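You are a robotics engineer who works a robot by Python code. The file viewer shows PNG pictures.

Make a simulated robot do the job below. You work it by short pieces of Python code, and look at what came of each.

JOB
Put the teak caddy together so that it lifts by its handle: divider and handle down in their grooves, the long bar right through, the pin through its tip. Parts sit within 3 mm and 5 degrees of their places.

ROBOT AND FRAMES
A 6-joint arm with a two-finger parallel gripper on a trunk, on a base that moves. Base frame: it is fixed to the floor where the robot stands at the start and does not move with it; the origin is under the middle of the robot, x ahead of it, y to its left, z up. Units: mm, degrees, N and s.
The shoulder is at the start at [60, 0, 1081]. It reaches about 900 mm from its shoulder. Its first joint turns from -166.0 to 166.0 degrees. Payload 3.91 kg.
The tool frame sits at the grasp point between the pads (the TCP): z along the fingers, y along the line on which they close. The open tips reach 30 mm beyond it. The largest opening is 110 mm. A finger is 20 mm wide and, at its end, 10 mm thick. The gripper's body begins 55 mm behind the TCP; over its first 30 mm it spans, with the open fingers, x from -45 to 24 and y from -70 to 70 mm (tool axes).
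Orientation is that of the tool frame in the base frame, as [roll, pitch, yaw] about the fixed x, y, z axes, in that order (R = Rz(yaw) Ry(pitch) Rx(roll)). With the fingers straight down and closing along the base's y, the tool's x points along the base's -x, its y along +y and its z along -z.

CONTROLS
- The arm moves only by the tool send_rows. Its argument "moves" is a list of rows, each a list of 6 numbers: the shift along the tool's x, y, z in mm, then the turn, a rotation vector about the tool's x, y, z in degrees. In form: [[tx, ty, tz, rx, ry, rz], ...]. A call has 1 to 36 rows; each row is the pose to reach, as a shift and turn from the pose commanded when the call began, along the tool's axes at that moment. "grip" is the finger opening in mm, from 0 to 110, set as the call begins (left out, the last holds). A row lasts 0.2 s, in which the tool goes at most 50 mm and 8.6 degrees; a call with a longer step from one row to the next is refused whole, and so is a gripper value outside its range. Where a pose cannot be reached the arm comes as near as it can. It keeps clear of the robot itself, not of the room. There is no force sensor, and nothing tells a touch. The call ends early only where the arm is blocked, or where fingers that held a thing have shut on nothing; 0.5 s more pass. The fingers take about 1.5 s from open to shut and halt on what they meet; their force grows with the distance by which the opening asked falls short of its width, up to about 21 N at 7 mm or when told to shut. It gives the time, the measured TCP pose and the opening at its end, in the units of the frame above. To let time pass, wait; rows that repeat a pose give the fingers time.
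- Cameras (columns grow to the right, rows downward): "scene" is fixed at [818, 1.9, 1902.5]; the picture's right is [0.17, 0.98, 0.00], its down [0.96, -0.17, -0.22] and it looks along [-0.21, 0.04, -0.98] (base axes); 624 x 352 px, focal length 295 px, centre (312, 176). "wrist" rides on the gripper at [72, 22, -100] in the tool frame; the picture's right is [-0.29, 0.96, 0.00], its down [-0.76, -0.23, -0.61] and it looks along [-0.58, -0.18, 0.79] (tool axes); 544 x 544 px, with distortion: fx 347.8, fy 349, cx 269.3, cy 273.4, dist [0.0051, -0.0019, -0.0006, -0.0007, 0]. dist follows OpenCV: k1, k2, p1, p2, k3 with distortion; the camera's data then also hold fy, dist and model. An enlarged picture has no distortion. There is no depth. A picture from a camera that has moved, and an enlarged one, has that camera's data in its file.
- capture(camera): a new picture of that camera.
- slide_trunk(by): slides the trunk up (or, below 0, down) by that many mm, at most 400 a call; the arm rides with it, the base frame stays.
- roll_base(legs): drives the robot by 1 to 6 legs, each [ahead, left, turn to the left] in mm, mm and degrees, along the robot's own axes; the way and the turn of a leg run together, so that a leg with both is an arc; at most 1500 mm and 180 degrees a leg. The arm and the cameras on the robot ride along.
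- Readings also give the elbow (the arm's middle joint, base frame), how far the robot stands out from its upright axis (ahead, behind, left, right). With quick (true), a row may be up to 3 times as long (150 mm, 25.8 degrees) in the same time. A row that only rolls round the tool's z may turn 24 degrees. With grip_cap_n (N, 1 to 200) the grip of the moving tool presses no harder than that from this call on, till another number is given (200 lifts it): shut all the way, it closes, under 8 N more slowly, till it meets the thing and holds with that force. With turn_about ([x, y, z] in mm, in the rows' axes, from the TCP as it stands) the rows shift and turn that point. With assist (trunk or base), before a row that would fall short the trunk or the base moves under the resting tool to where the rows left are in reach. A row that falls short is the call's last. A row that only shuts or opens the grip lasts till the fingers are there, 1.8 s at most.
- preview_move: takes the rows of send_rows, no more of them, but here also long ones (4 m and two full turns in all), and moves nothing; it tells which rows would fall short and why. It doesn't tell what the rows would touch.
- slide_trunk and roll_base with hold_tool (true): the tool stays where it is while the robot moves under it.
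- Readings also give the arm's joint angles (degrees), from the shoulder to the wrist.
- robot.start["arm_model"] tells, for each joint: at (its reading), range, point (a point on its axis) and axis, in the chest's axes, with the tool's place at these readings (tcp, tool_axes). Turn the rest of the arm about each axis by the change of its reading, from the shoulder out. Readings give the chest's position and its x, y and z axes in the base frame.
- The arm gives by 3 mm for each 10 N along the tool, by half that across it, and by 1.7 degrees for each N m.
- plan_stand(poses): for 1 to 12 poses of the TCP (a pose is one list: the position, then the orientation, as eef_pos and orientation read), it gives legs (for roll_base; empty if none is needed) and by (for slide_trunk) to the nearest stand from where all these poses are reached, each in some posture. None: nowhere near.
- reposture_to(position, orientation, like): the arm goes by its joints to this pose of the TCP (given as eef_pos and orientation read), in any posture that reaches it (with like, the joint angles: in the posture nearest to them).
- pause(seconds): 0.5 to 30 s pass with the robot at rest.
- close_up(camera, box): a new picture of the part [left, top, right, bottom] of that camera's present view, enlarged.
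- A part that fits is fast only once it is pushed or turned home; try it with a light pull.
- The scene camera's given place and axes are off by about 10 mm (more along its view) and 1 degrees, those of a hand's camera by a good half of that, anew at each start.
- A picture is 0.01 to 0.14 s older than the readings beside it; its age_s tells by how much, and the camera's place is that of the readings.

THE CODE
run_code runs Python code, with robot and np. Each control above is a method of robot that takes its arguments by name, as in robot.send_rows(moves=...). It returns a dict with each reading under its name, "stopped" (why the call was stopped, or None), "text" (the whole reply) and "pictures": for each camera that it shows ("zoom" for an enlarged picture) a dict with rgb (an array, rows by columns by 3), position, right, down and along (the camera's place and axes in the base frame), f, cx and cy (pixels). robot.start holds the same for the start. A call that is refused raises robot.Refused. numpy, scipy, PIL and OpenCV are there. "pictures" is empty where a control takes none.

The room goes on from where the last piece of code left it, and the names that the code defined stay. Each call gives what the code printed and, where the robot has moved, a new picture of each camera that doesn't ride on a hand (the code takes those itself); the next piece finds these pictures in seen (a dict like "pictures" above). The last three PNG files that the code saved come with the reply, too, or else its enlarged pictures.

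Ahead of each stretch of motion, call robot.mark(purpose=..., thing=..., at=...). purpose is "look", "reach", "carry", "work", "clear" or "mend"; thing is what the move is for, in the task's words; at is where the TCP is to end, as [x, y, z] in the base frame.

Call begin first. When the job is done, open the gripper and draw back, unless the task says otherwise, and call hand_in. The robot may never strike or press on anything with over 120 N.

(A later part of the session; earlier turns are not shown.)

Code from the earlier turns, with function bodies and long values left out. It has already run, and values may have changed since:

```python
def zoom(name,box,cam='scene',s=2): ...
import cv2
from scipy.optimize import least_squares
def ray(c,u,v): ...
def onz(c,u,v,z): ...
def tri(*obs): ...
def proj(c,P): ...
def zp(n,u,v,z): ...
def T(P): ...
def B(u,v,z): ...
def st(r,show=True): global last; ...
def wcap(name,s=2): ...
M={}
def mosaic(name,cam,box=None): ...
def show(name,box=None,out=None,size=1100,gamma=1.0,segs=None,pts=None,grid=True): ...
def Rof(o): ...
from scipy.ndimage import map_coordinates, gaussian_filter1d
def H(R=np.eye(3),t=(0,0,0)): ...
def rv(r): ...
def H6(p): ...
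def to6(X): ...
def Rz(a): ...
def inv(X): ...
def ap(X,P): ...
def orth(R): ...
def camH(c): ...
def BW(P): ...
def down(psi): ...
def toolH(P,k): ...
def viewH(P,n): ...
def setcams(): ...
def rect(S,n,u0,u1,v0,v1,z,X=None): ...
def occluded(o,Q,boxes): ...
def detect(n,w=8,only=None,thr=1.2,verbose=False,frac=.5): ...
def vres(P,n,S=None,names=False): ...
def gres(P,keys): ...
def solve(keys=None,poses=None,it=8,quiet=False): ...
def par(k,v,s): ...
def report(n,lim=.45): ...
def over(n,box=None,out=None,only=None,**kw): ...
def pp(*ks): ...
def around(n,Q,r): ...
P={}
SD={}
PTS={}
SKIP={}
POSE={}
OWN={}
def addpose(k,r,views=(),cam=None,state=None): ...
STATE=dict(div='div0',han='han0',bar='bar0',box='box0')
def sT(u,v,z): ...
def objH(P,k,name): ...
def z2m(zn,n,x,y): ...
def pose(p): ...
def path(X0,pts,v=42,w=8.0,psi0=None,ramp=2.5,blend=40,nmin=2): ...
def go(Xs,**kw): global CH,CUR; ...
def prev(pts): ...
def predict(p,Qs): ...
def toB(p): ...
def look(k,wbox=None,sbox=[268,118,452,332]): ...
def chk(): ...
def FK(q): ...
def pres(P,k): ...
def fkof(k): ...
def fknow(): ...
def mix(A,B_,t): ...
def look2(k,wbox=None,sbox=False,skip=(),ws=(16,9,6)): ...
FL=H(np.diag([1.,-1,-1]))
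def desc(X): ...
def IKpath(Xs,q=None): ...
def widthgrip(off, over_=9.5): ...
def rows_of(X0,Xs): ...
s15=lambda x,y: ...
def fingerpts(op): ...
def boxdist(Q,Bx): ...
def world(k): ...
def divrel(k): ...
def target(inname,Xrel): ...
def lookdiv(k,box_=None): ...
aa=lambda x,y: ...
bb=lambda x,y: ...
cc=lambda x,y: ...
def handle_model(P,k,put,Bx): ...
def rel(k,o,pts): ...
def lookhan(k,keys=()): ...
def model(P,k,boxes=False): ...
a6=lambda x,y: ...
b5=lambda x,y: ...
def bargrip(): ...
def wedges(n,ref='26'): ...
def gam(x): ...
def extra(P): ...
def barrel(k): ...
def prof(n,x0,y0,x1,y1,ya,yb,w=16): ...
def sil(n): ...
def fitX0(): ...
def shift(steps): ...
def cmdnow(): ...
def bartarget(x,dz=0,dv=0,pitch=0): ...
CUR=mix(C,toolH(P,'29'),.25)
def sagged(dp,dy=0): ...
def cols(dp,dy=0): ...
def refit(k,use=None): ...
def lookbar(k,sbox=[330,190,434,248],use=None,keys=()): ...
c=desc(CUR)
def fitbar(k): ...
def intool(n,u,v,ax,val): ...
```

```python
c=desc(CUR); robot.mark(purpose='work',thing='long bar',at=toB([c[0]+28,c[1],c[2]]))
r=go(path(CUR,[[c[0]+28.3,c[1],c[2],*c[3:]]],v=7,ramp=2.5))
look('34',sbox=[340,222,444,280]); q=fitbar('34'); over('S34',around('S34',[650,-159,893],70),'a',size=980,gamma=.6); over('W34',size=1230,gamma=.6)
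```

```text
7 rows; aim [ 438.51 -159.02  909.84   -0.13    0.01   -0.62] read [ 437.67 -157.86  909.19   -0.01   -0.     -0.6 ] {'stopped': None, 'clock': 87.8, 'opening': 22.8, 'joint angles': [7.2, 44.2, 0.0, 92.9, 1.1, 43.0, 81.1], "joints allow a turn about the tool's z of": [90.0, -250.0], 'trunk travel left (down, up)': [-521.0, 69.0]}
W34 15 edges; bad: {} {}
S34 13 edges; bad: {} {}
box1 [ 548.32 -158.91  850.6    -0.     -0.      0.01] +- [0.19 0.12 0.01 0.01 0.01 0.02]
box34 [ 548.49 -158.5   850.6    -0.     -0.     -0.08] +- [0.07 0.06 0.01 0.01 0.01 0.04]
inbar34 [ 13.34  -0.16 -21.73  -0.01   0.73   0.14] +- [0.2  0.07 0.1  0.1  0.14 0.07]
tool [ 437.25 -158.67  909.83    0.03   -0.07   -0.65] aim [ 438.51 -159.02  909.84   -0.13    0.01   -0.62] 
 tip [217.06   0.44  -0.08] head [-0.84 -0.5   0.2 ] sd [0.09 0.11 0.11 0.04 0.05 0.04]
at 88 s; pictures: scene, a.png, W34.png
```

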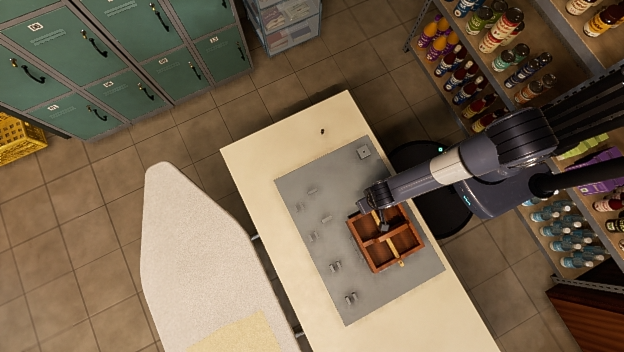

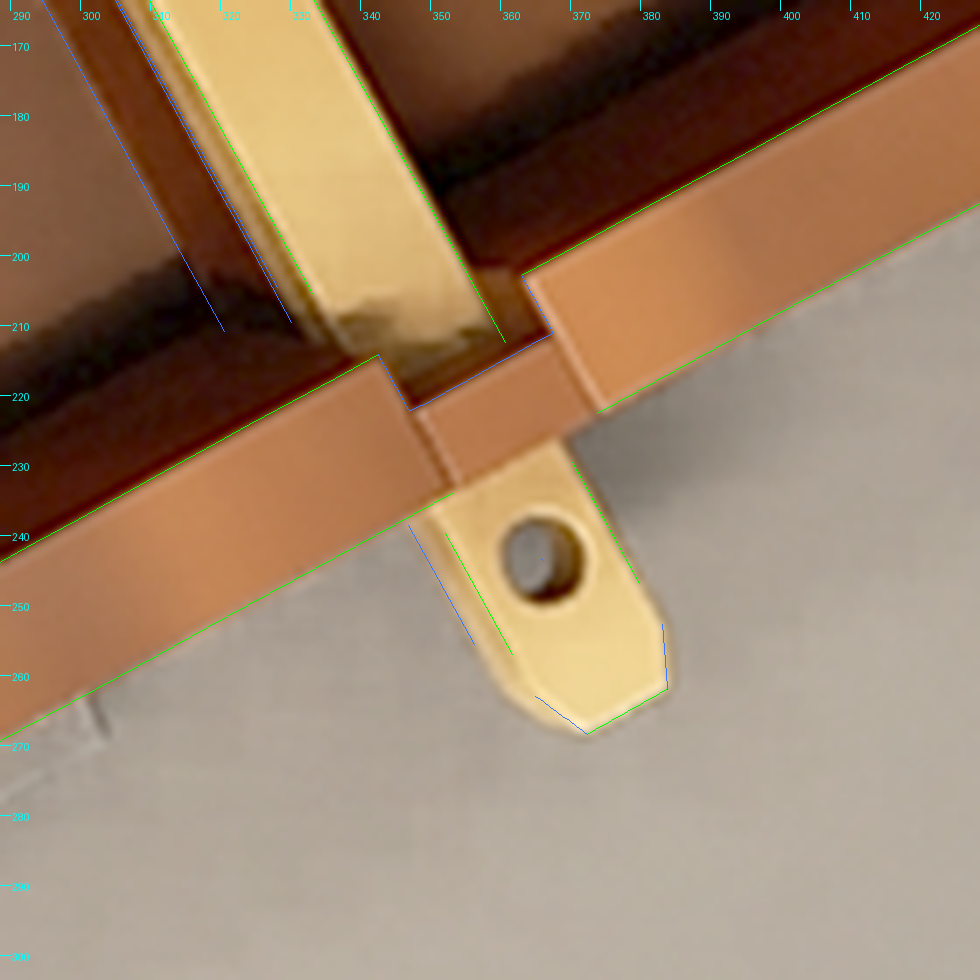

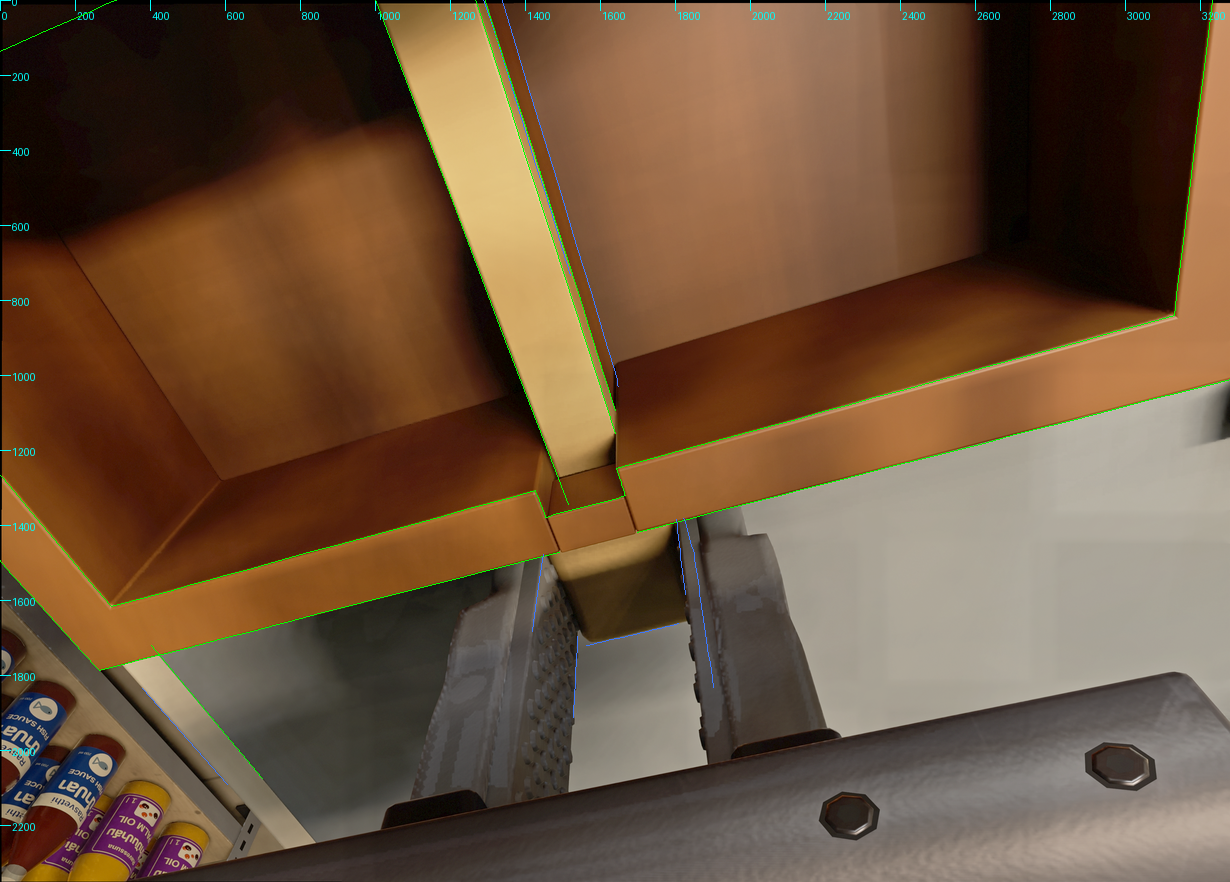

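```python
r=go(shift([[.7,.2,-.1]]))
c=desc(CUR); robot.mark(purpose='clear',thing='long bar',at=toB([c[0]-25,c[1],c[2]+20]))
r=go([CUR],grip=34)
b=P['box34']; par('bar1',[b[0]-96.9,b[1],887.5,0,0,0],[1.5,1,.5,.5,.3,.5]); STATE['bar']='bar1'
robot.mark(purpose='reach',thing='pin',at=toB([120.3,-173,891]))
r=go(path(CUR,[[c[0]-35,c[1],c[2]+25,0],[140,-172,950,0],[120.3,-173,926,0]],v=40,ramp=3.5,blend=[20,25]))
look('35',sbox=[290,110,452,290]); SKIP['W35']=('f.t1','f.n1'); POSE['35']['H0']=fknow(); setcams()
over('W35',size=1640,gamma=.7); over('S35',size=1300,gamma=.7)
```

```text
1 rows; aim [ 439.21 -158.82  909.74   -0.13    0.01   -0.62] read [ 438.72 -159.46  909.69   -0.01   -0.     -0.6 ] {'stopped': None, 'clock': 88.3, 'opening': 22.8, 'joint angles': [7.1, 44.2, 0.0, 92.9, 1.0, 43.0, 81.4], "joints allow a turn about the tool's z of": [90.0, -250.0], 'trunk travel left (down, up)': [-521.0, 69.0]}
1 rows; aim [ 439.21 -158.82  909.74   -0.13    0.01   -0.62] read [ 438.24 -158.68  908.89   -0.01   -0.     -0.6 ] {'stopped': None, 'clock': 88.9, 'opening': 34.0, 'joint angles': [7.1, 44.3, 0.0, 92.8, 1.0, 43.0, 81.3], "joints allow a turn about the tool's z of": [90.0, -250.0], 'trunk travel left (down, up)': [-521.0, 69.0]}
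12 rows; aim [ 120.3 -173.   926.    -0.    -0.    -0. ] read [ 120.08 -172.49  924.29   -0.01   -0.1    -0.2 ] {'stopped': None, 'clock': 92.4, 'opening': 34.0, 'joint angles': [39.1, 59.6, 0.0, 57.4, 0.2, 63.0, 49.9], "joints allow a turn about the tool's z of": [120.0, -220.0], 'trunk travel left (down, up)': [-521.0, 69.0]}
at 92 s; pictures: scene, W35.png, S35.png
```

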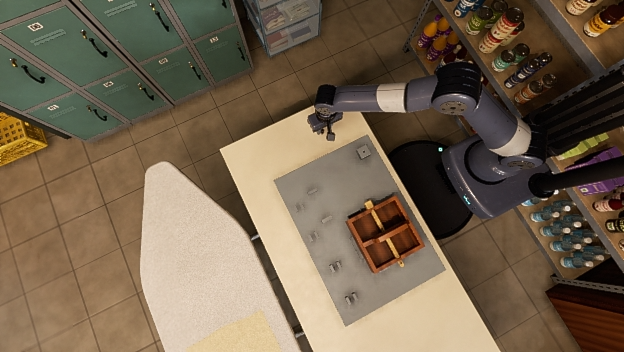

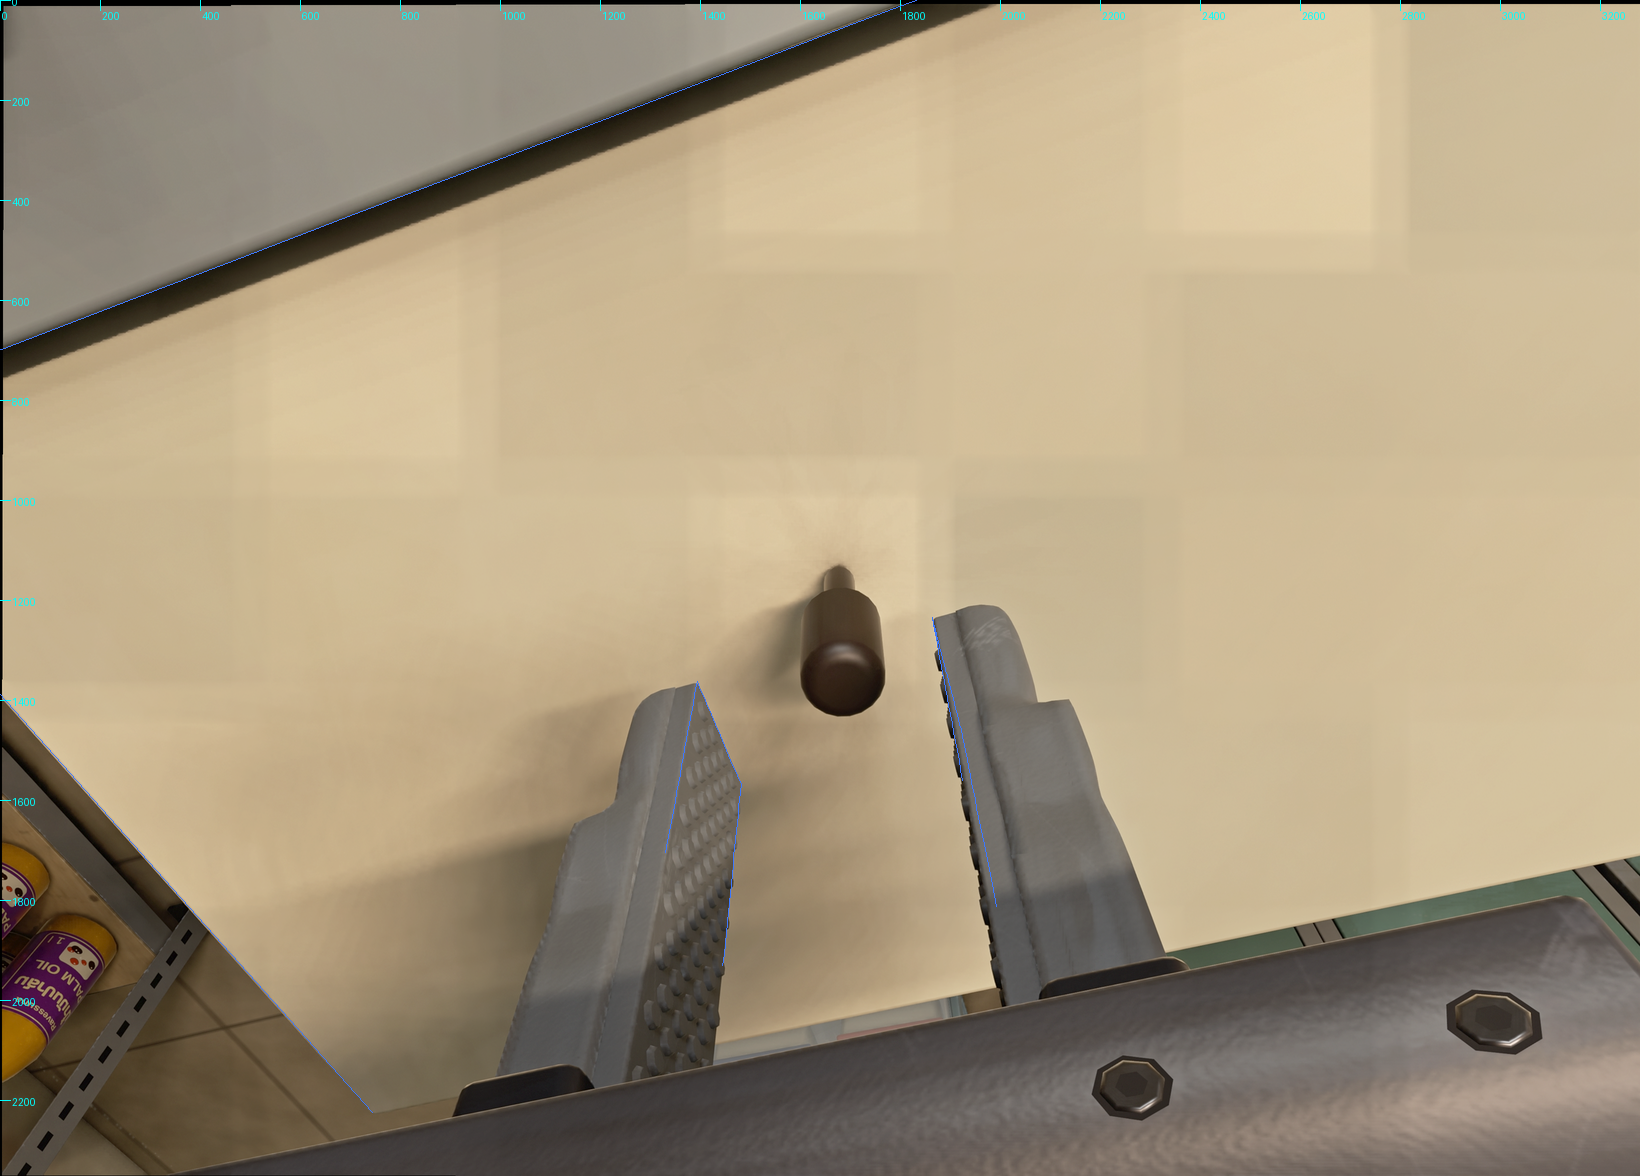

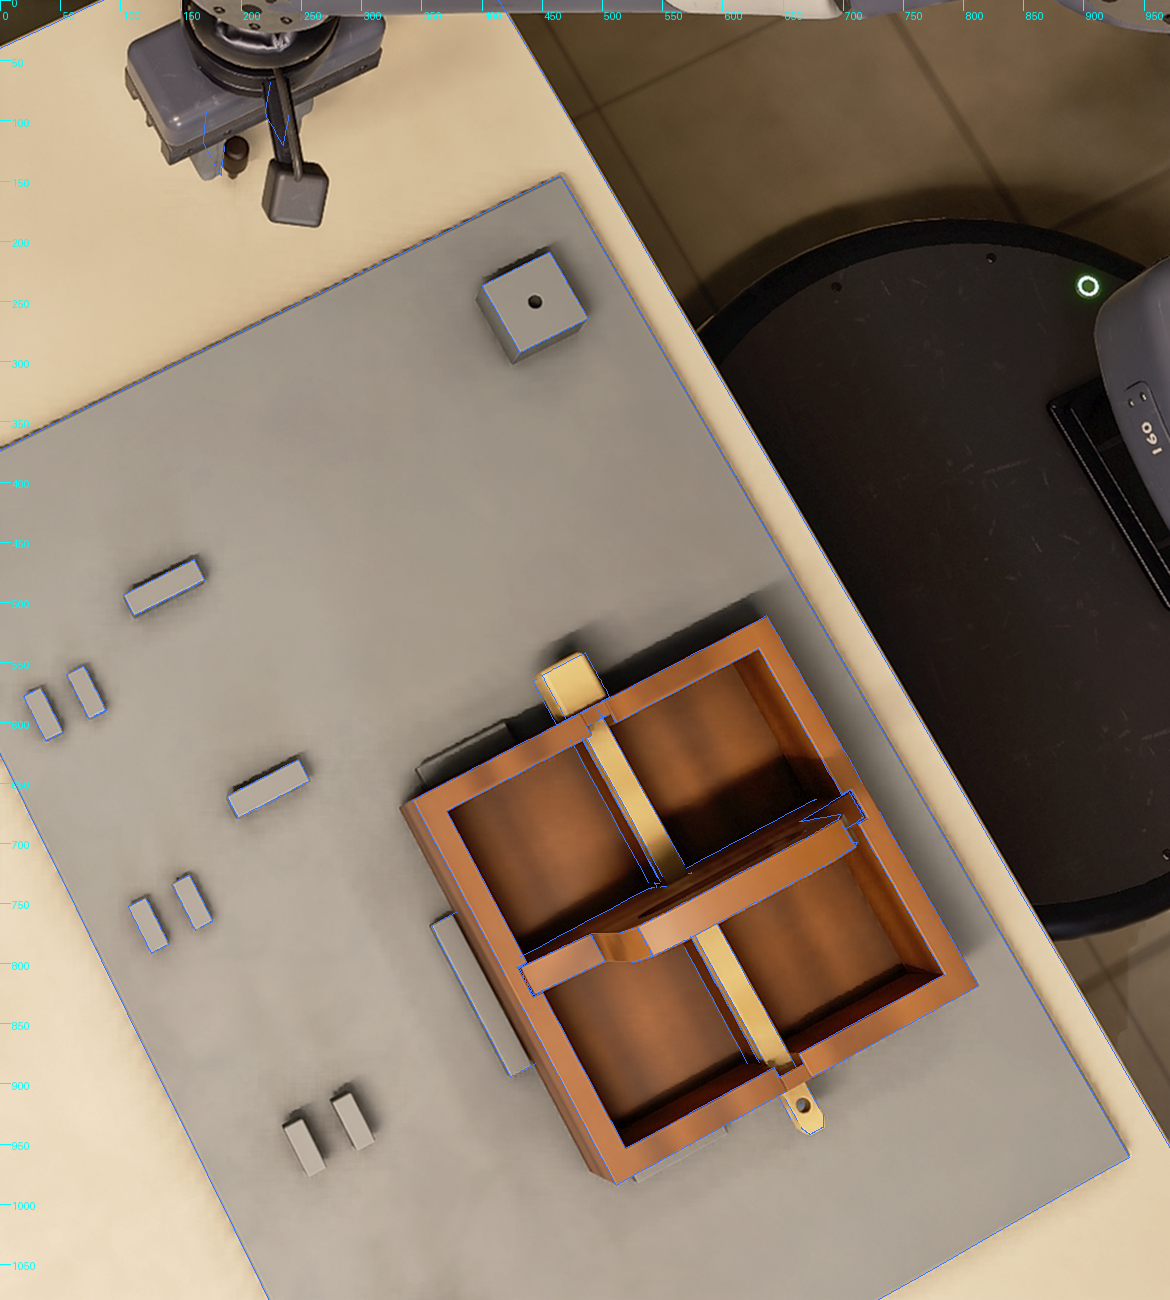

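```python
for w in(16,8): detect('W35',w); solve(['tool35','op35'],['35'],quiet=True)
PTS['W35']=[('tab.v1',0,(746,2224),.6)]; solve(['tool35','op35'],['35'],quiet=True); print(desc(toolH(P,'35')),SD['tool35'])
def pinprofile(d):
    r0,zc,rs,zh,R,zt,f=d; a=np.radians(np.linspace(0,90,7))
    z=np.r_[np.linspace(0,zc,8),np.linspace(zc,zh,40),zh+f-f*np.cos(a),np.linspace(zh+f,zt-f,50),zt-f+f*np.sin(a)]
    r=np.r_[np.linspace(r0,rs,8),np.full(40,rs),R-f+f*np.sin(a),np.full(50,R),R-f+f*np.cos(a)]; return z,r
def pinres(X,d,m,uv):
    z,r=pinprofile(d); Xi=inv(X); o=ap(Xi,m['position']); D=(m['along']+((uv[:,:1]-m['cx'])*m['right']+(uv[:,1:]-m['cy'])*m['down'])/m['f'])@Xi[:3,:3].T
    t=(z[None]-o[2])/D[:,2:]; return (np.hypot(o[0]+t*D[:,:1],o[1]+t*D[:,1:2])-r).min(1)
def pincontour(n,X,d,w=8,ok=None):
    m=M[n]; z,r=pinprofile(d); a=np.radians(np.arange(0,360,6)); c=proj(m,ap(X,[0,0,22]))[0].astype(int); Rr=330; mask=np.zeros((4*Rr,4*Rr),np.uint8)
    for zz,rr in zip(z,r): cv2.fillConvexPoly(mask,np.round((proj(m,ap(X,np.stack([rr*np.cos(a),rr*np.sin(a),zz+0*a],1)))-c+Rr)*2).astype(np.int32),1)
    ct=max(cv2.findContours(mask,cv2.RETR_EXTERNAL,cv2.CHAIN_APPROX_NONE)[0],key=len)[:,0].astype(float); ct=gaussian_filter1d(ct,5,axis=0,mode='wrap')/2+c-Rr
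    tg=np.roll(ct,-3,0)-np.roll(ct,3,0); nr=np.stack([-tg[:,1],tg[:,0]],1); nr/=np.linalg.norm(nr,axis=1)[:,None]; s=max(2,len(ct)//160); ct,nr=ct[::s],nr[::s]
    g=cv2.GaussianBlur((255*(m['rgb']/255.)**.7).astype(np.float32),(0,0),.8); off=np.arange(-w,w+.01,.25); G=ct[:,None]+off[None,:,None]*nr[:,None]
    pr=np.stack([map_coordinates(g[...,k],[G[...,1],G[...,0]],order=1) for k in range(3)],-1); gr=np.linalg.norm(gaussian_filter1d(pr,3,axis=1,order=1),axis=2)*4; i=gr.argmax(1)
    uv=ct+off[i][:,None]*nr; k=(gr.max(1)>6)&(i>1)&(i<len(off)-2)
    if ok is not None: k&=ok(ct)
    return uv[k]
PD=np.array([1,4,3,20,7,44,2.5]); px=np.array([117.7,-173.2,838.5])
for w in(14,6,4):
    CT={n:pincontour(n,H(t=px),PD,w if n=='W35' else max(2,w/2.5)) for n in('W35','W2','S2')}
    f=lambda x:np.concatenate([pinres(H(t=x[:3]+(x[10:13] if n=='W35' else 0)),x[3:10],M[n],CT[n])/(.4 if n=='S2' else .15) for n in CT]+[(x[3:10]-[1,4,3,20,7,44,2.5])/[.3,1,1,3,1,3,1],x[10:13]/.15])
    s=least_squares(f,np.r_[px,PD,0,0,0],loss='soft_l1'); px,PD=s.x[:3],s.x[3:10]; print(s.x,np.median(np.abs(s.fun)))
PINW=px+s.x[10:13]; print('pin in tool',ap(inv(toolH(P,'35')),[PINW,PINW+[0,0,PD[5]]]))
show('W35',around('W35',px+[0,0,22],200),'a',size=1000,gamma=.7,pts=CT['W35'])
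```

```text
[ 121.8  -172.34  924.87   -0.01   -0.09   -0.19] [0.13 0.37 0.38 0.05 0.05 0.05]
[ 117.81 -173.3   837.87    1.15    5.23    2.83   21.11    6.89   44.69    2.46    0.34   -0.12    0.37] 0.2961758567022166
[ 117.81 -173.32  837.96    1.04    5.2     2.82   21.02    6.88   44.59    2.46    0.51   -0.14    0.67] 0.27517993855905887
[ 117.81 -173.32  838.13    1.08    5.08    2.84   20.79    6.89   44.49    2.55    0.44   -0.13    0.55] 0.29570260149408634
pin in tool [[-3.82  0.97 86.18]
 [-3.68  1.05 41.69]]
at 92 s; pictures: a.png
```

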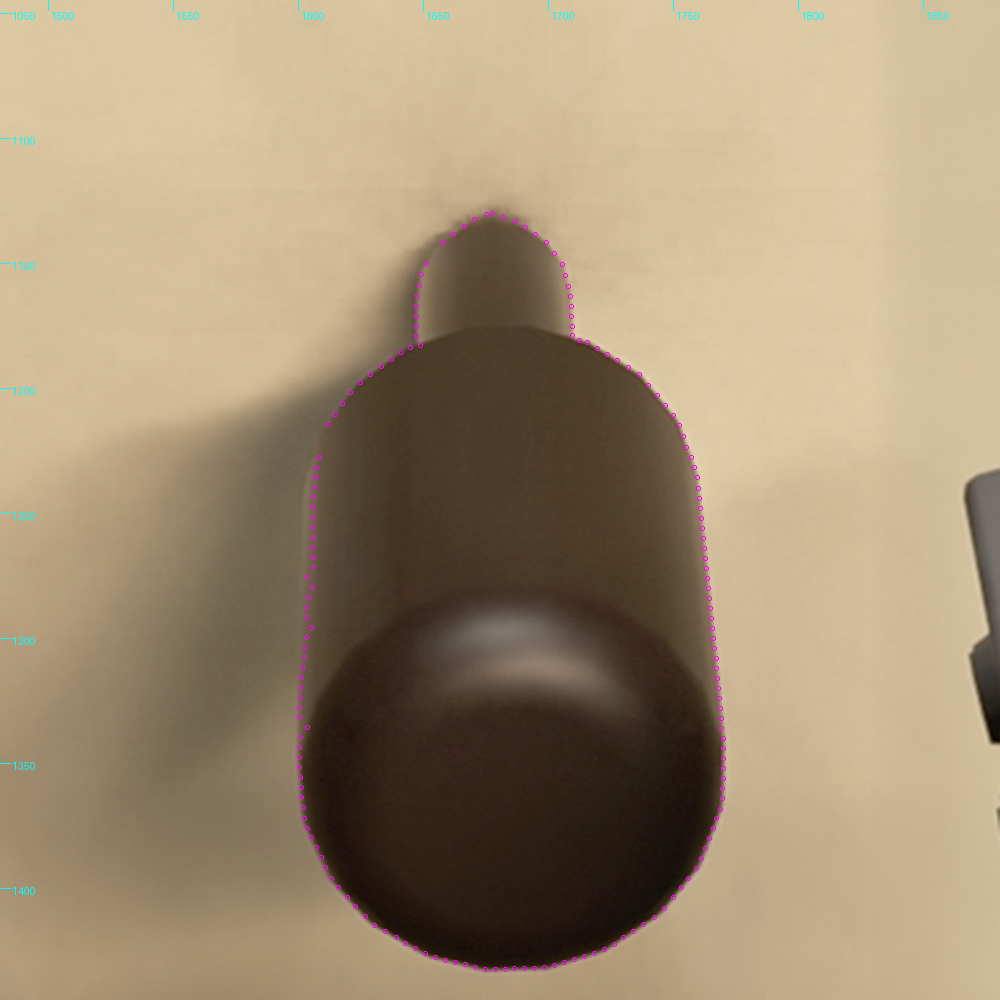

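```python
CUR=mix(cmdnow(),toolH(P,'35'),.55); print(desc(cmdnow()))
r=go(path(CUR,[[PINW[0]+2.3,PINW[1],892.3,0,0,0]],v=11,ramp=3),grip=28)
look('36',sbox=[290,110,394,168]); SKIP['W36']=('f.t1','f.n1'); POSE['36']['H0']=toolH(P,'35')@inv(fkof('35'))@fkof('36'); setcams()
for w in(16,8): detect('W36',w); solve(['tool36','op36'],['36'],quiet=True)
x=PINW.copy(); bright=lambda n,thr=70:(lambda ct:cv2.dilate(M[n]['rgb'][...,0],np.ones((21,21),np.uint8))[ct[:,1].astype(int),ct[:,0].astype(int)]>thr)
for w in(24,10,5):
    ct=pincontour('W36',H(t=x),PD,w)
    s=least_squares(lambda y:np.r_[pinres(H(t=y),PD,M['W36'],ct)/.3,(y-PINW)/[1,1,.2]],x,loss='soft_l1'); x=s.x
print(desc(toolH(P,'36')),x,'pin in tool',ap(inv(toolH(P,'36')),[x,x+[0,0,PD[5]]]),P['op36'])
show('W36',around('W36',x+[0,0,25],420),'a',size=1050,gamma=.7,pts=ct); over('S36',around('S36',x+[0,0,30],70),'b',size=840,gamma=.7)
```

```text
[ 120.53 -173.16  925.6     0.03   -0.02   -0.04]
6 rows; aim [ 120.55 -173.45  892.3    -0.     -0.     -0.  ] read [ 120.39 -175.74  891.79   -0.01   -0.     -0.3 ] {'stopped': None, 'clock': 94.0, 'opening': 27.7, 'joint angles': [39.1, 63.0, 0.0, 56.7, 0.2, 60.4, 50.0], "joints allow a turn about the tool's z of": [120.0, -220.0], 'trunk travel left (down, up)': [-521.0, 69.0]}
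[ 120.47 -174.88  893.13   -0.04    0.     -0.26] [ 118.48 -173.62  838.71] pin in tool [[-2.24 -1.25 54.41]
 [-2.03 -1.26  9.93]] [ 0.05 -0.01]
at 94 s; pictures: scene, a.png, b.png
```

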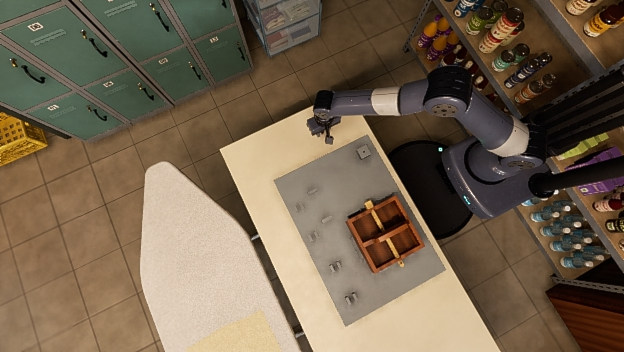

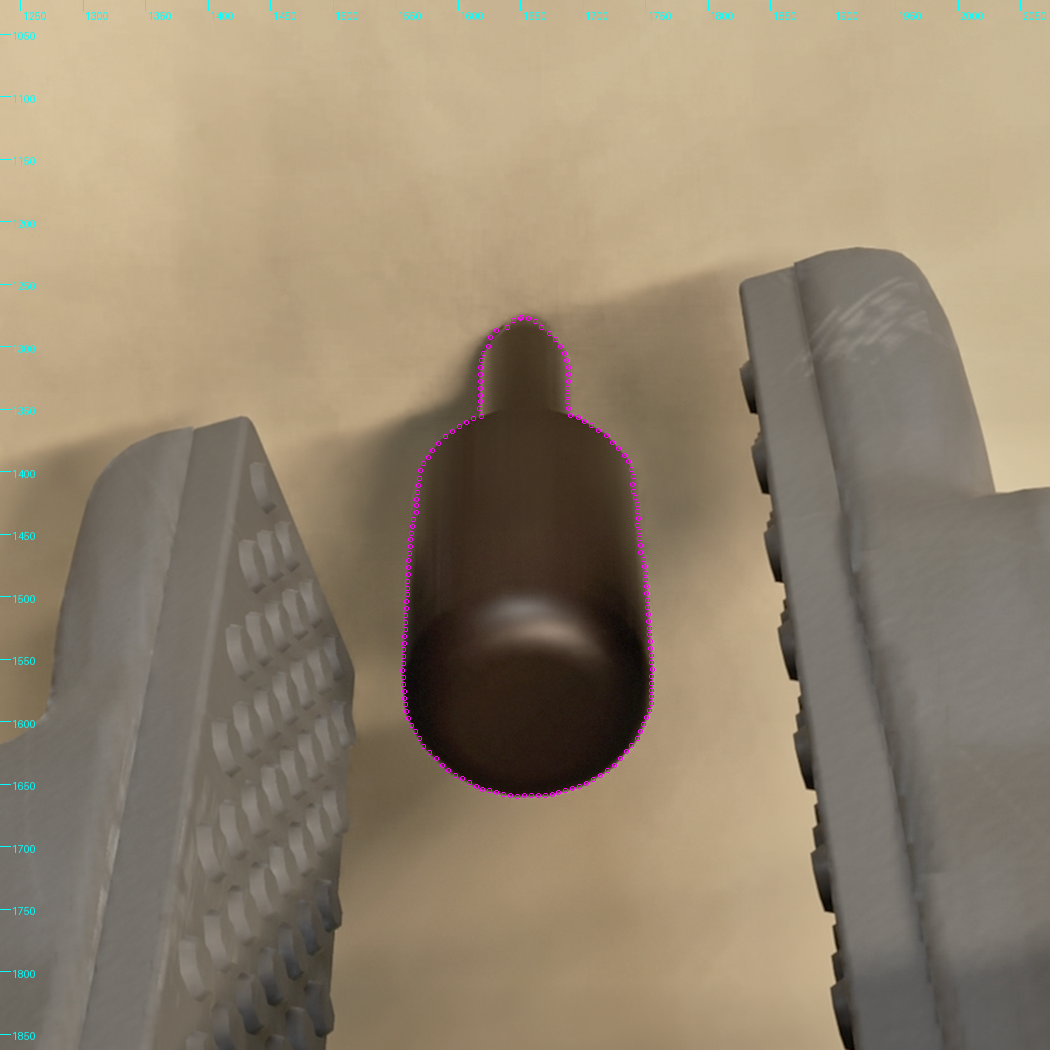

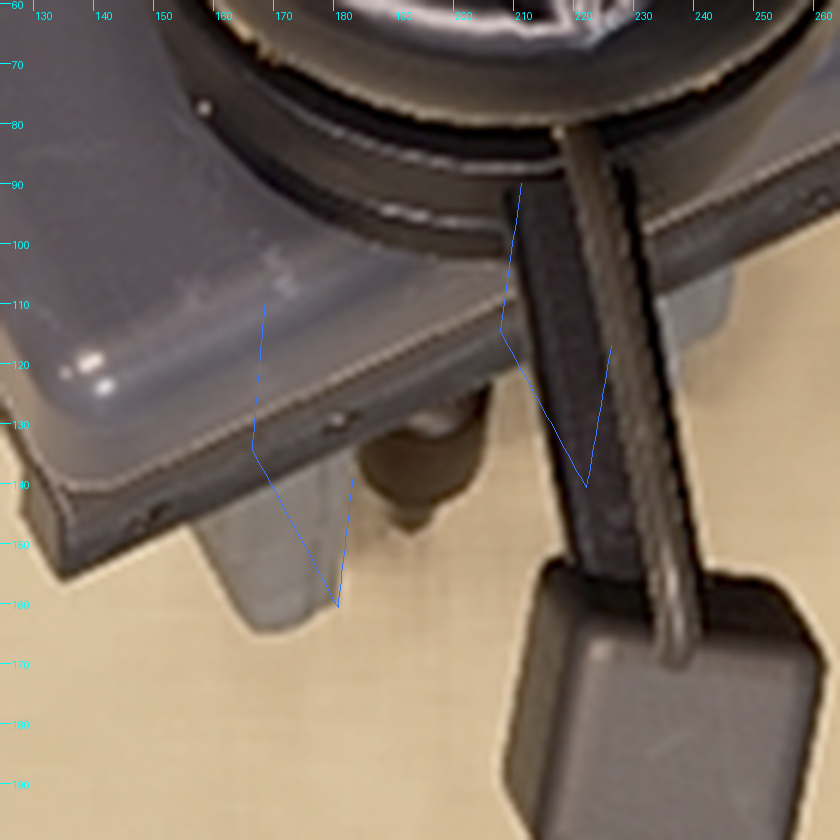

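```python
r=go(shift([[.1,.5,0],[.2,.8,0]]),grip=22)
def lookpin(k,prevk):
    look(k,sbox=False); SKIP['W'+k]=('f.t1','f.n1','f.f','f.t0'); POSE[k]['H0']=toolH(P,prevk)@inv(fkof(prevk))@fkof(k); setcams()
    for w in(16,8): detect('W'+k,w); solve(['tool'+k,'op'+k],[k],quiet=True)
    x=PINW.copy()
    for w in(20,10,5):
        ct=pincontour('W'+k,H(t=x),PD,w); x=least_squares(lambda y:np.r_[pinres(H(t=y),PD,M['W'+k],ct)/.3,(y-PINW)/[1,1,.2]],x,loss='soft_l1').x
    print(desc(toolH(P,k)),x,'pin in tool',ap(inv(toolH(P,k)),[x,x+[0,0,PD[5]]])); show('W'+k,around('W'+k,x+[0,0,25],420),'a',size=840,gamma=.7,pts=ct); return x
x=lookpin('37','36')
```

```text
2 rows; aim [ 120.75 -172.65  892.3    -0.     -0.     -0.  ] read [ 120.04 -174.89  893.09   -0.11    0.3     0.2 ] {'stopped': None, 'clock': 94.8, 'opening': 21.7, 'joint angles': [38.9, 62.8, 0.0, 57.1, -0.3, 60.1, 50.5], "joints allow a turn about the tool's z of": [120.0, -220.0], 'trunk travel left (down, up)': [-521.0, 69.0]}
[ 121.28 -174.21  893.24   -0.1     0.28    0.18] [ 118.52 -173.69  838.73] pin in tool [[-2.58 -0.25 54.52]
 [-2.72 -0.46 10.03]]
at 95 s; pictures: scene, a.png
```

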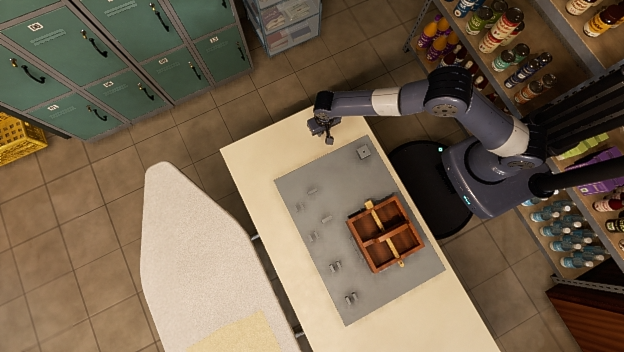

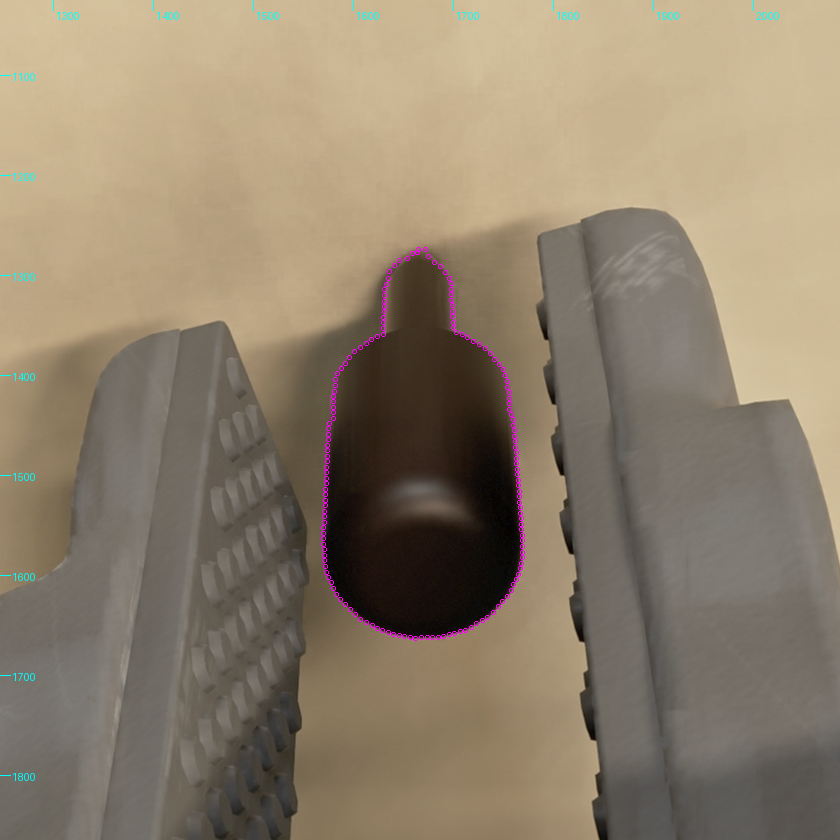

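```python
r=go([CUR,CUR],grip=0)
assert 11<r['opening']<16
robot.mark(purpose='carry',thing='pin',at=toB([659,-158,925]))
c=desc(CUR); r=go(path(CUR,[[c[0],c[1],c[2]+20,0],[c[0]+20,c[1]+3,c[2]+45,0]],v=14,ramp=3,blend=12))
look('38',sbox=False); POSE['38']['H0']=fknow(); setcams()
show('W38',[1350,1150,1950,1750],'a',size=1200,gamma=.6)
```

```text
2 rows; aim [ 120.75 -172.65  892.3    -0.     -0.     -0.  ] read [ 120.76 -174.29  892.09   -0.11    0.3     0.1 ] {'stopped': None, 'clock': 95.6, 'opening': 12.8, 'joint angles': [38.9, 62.9, 0.0, 57.1, -0.3, 60.1, 50.5], "joints allow a turn about the tool's z of": [120.0, -220.0], 'trunk travel left (down, up)': [-521.0, 69.0]}
7 rows; aim [ 140.75 -169.65  937.3    -0.     -0.     -0.  ] read [ 139.73 -169.62  936.09   -0.11    0.3     0.1 ] {'stopped': None, 'clock': 97.4, 'opening': 12.8, 'joint angles': [37.6, 56.6, 0.0, 61.1, -0.3, 62.4, 51.7], "joints allow a turn about the tool's z of": [120.0, -220.0], 'trunk travel left (down, up)': [-521.0, 69.0]}
at 97 s; pictures: scene, a.png
```

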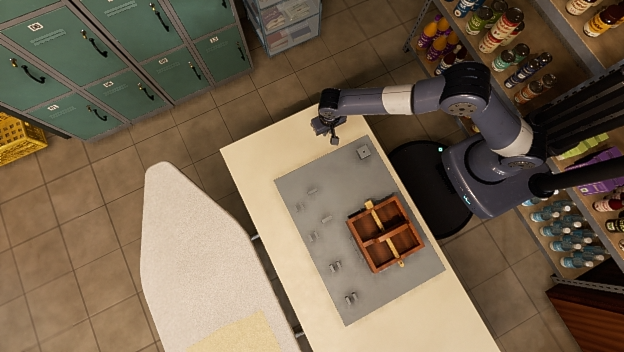

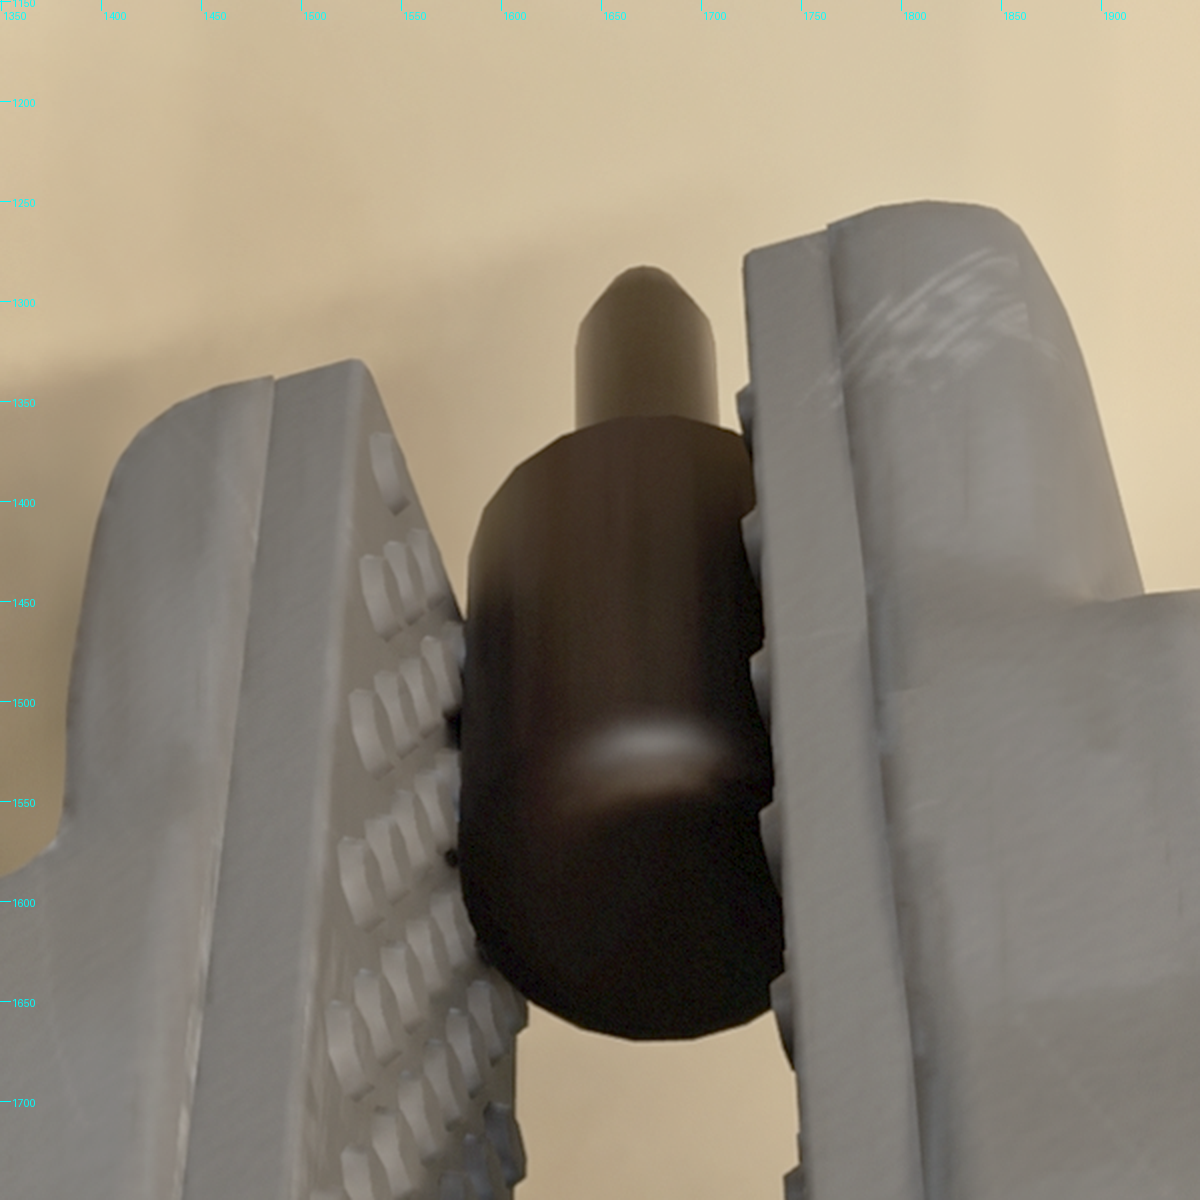

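```python
INP=np.array([-3,0,-54.5,0,0,0.])
def fitinpin(k):
    global INP
    n='W'+k; Xt=toolH(P,k)@FL; ok=lambda ct:(ct[:,0]<1715)&((ct[:,1]<1440)|((ct[:,1]>1640)&(ct[:,0]>1620)))
    for w in(12,5):
        ct=pincontour(n,Xt@H6(INP),PD,w,ok)
        INP[:5]=least_squares(lambda y:np.r_[pinres(Xt@H6([*y,0]),PD,M[n],ct)/.2,(y-[-3,0,-54.5,0,0])/[2,1,.2,.3,3]],INP[:5],loss='soft_l1').x
    print('pin in hand',INP); return ct
fitinpin('38')
par('box35',P['box34'],[2,2,.01,.01,.01,1]); STATE['box']=POSE['35']['state']['box']='box35'
detect('S35',2,only=('box','bar.t','bar.e','han.s0','han.x30','han.t')); PTS['S35']=[('xbar.hole',0,(803.5/(1300/1080)-.5,1105.5/(1300/1080)-.5),.3)]
solve(['box35','bar1','han1'],['35'],quiet=True); pp('box35','bar1','han1')
hole=ap(H6(P['bar1']),[P['bard'][3],0,5]); print('hole',hole)
def pintarget(dz,tilt=1): return H(t=hole+[0,0,dz])@inv(FL@H6(INP*[1,1,1,tilt,tilt,1]))
CUR=cmdnow(); print(desc(CUR),desc(fknow())); t_=desc(pintarget(4.5)); print(t_)
Xs=path(CUR,[[470,-162,1092,0],[t_[0],t_[1],1092,0],[t_[0],t_[1],t_[2]+14,*t_[3:]]],v=42,ramp=3.5,blend=[70,75])+[pose([t_[0],t_[1],t_[2]+dz,*t_[3:]]) for dz in(7,2.5,0)]
Wd=world('38')[:-1]; Q=np.r_[fingerpts(13),[[-3,0,54.5]]]; ds=[boxdist(ap(X,Q),Wd) for X in Xs]; print(ds); assert min(ds[:-5])>15
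r=go(Xs)
def lookins(k,fit=True):
    look(k,sbox=[340,222,444,280]); SKIP['W'+k]=('f.','div','han.w','han.b'); POSE[k]['H0']=fknow(); setcams()
    for w in(24,12,7): detect('W'+k,w); solve(['tool'+k],[k],quiet=True)
    report('W'+k,.35); print('tool',desc(toolH(P,k)))
    if fit: fitinpin(k)
lookins('39'); over('W39',size=1640,gamma=.7); over('W39',[1450,1050,1900,1500],'a',size=1125,gamma=.7)
```

```text
pin in hand [ -3.15  -0.12 -54.4   -0.27  -0.42   0.  ]
box35 [ 548.53 -158.54  850.6    -0.     -0.     -0.11] +- [0.05 0.05 0.01 0.01 0.01 0.03]
bar1 [ 452.09 -158.56  887.52    0.05   -0.02    0.06] +- [0.27 0.23 0.5  0.5  0.29 0.11]
han1 [ 548.64 -158.33  859.07   -0.19    0.08   89.85] +- [0.41 0.58 0.98 0.43 0.43 0.18]
hole [ 656.97 -158.36  892.59]
[ 140.17 -170.21  937.66    0.03    0.05    0.07] [ 141.29 -170.13  936.62   -0.03    0.27    0.17]
[ 660.52 -158.5   951.46   -0.      0.27    0.42]
[47.1, 56.0, 60.1, 77.2, 94.5, 111.9, 117.0, 108.5, 112.6, 88.9, 57.4, 37.0, 42.5, 69.3, 90.7, 61.6, 32.4, 16.5, 12.6, 11.6, 7.1, 4.6]
22 rows; aim [ 660.52 -158.5   951.46   -0.      0.27    0.42] read [ 661.03 -158.76  952.59   -0.11    0.3     0.3 ] {'stopped': None, 'clock': 102.7, 'opening': 12.8, 'joint angles': [-21.6, 42.0, 0.0, 86.4, -0.2, 52.0, 110.9], "joints allow a turn about the tool's z of": [60.0, -280.0], 'trunk travel left (down, up)': [-521.0, 69.0]}
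W39 15 edges; bad: {'bar.e': [-0.57, -0.54], 'bar.c0': [-0.43, -0.42]} {}
tool [ 661.11 -158.36  952.48   -0.11    0.23    0.33]
pin in hand [ -3.12  -0.1  -54.4   -0.28  -0.44   0.  ]
at 103 s; pictures: scene, W39.png, a.png
```

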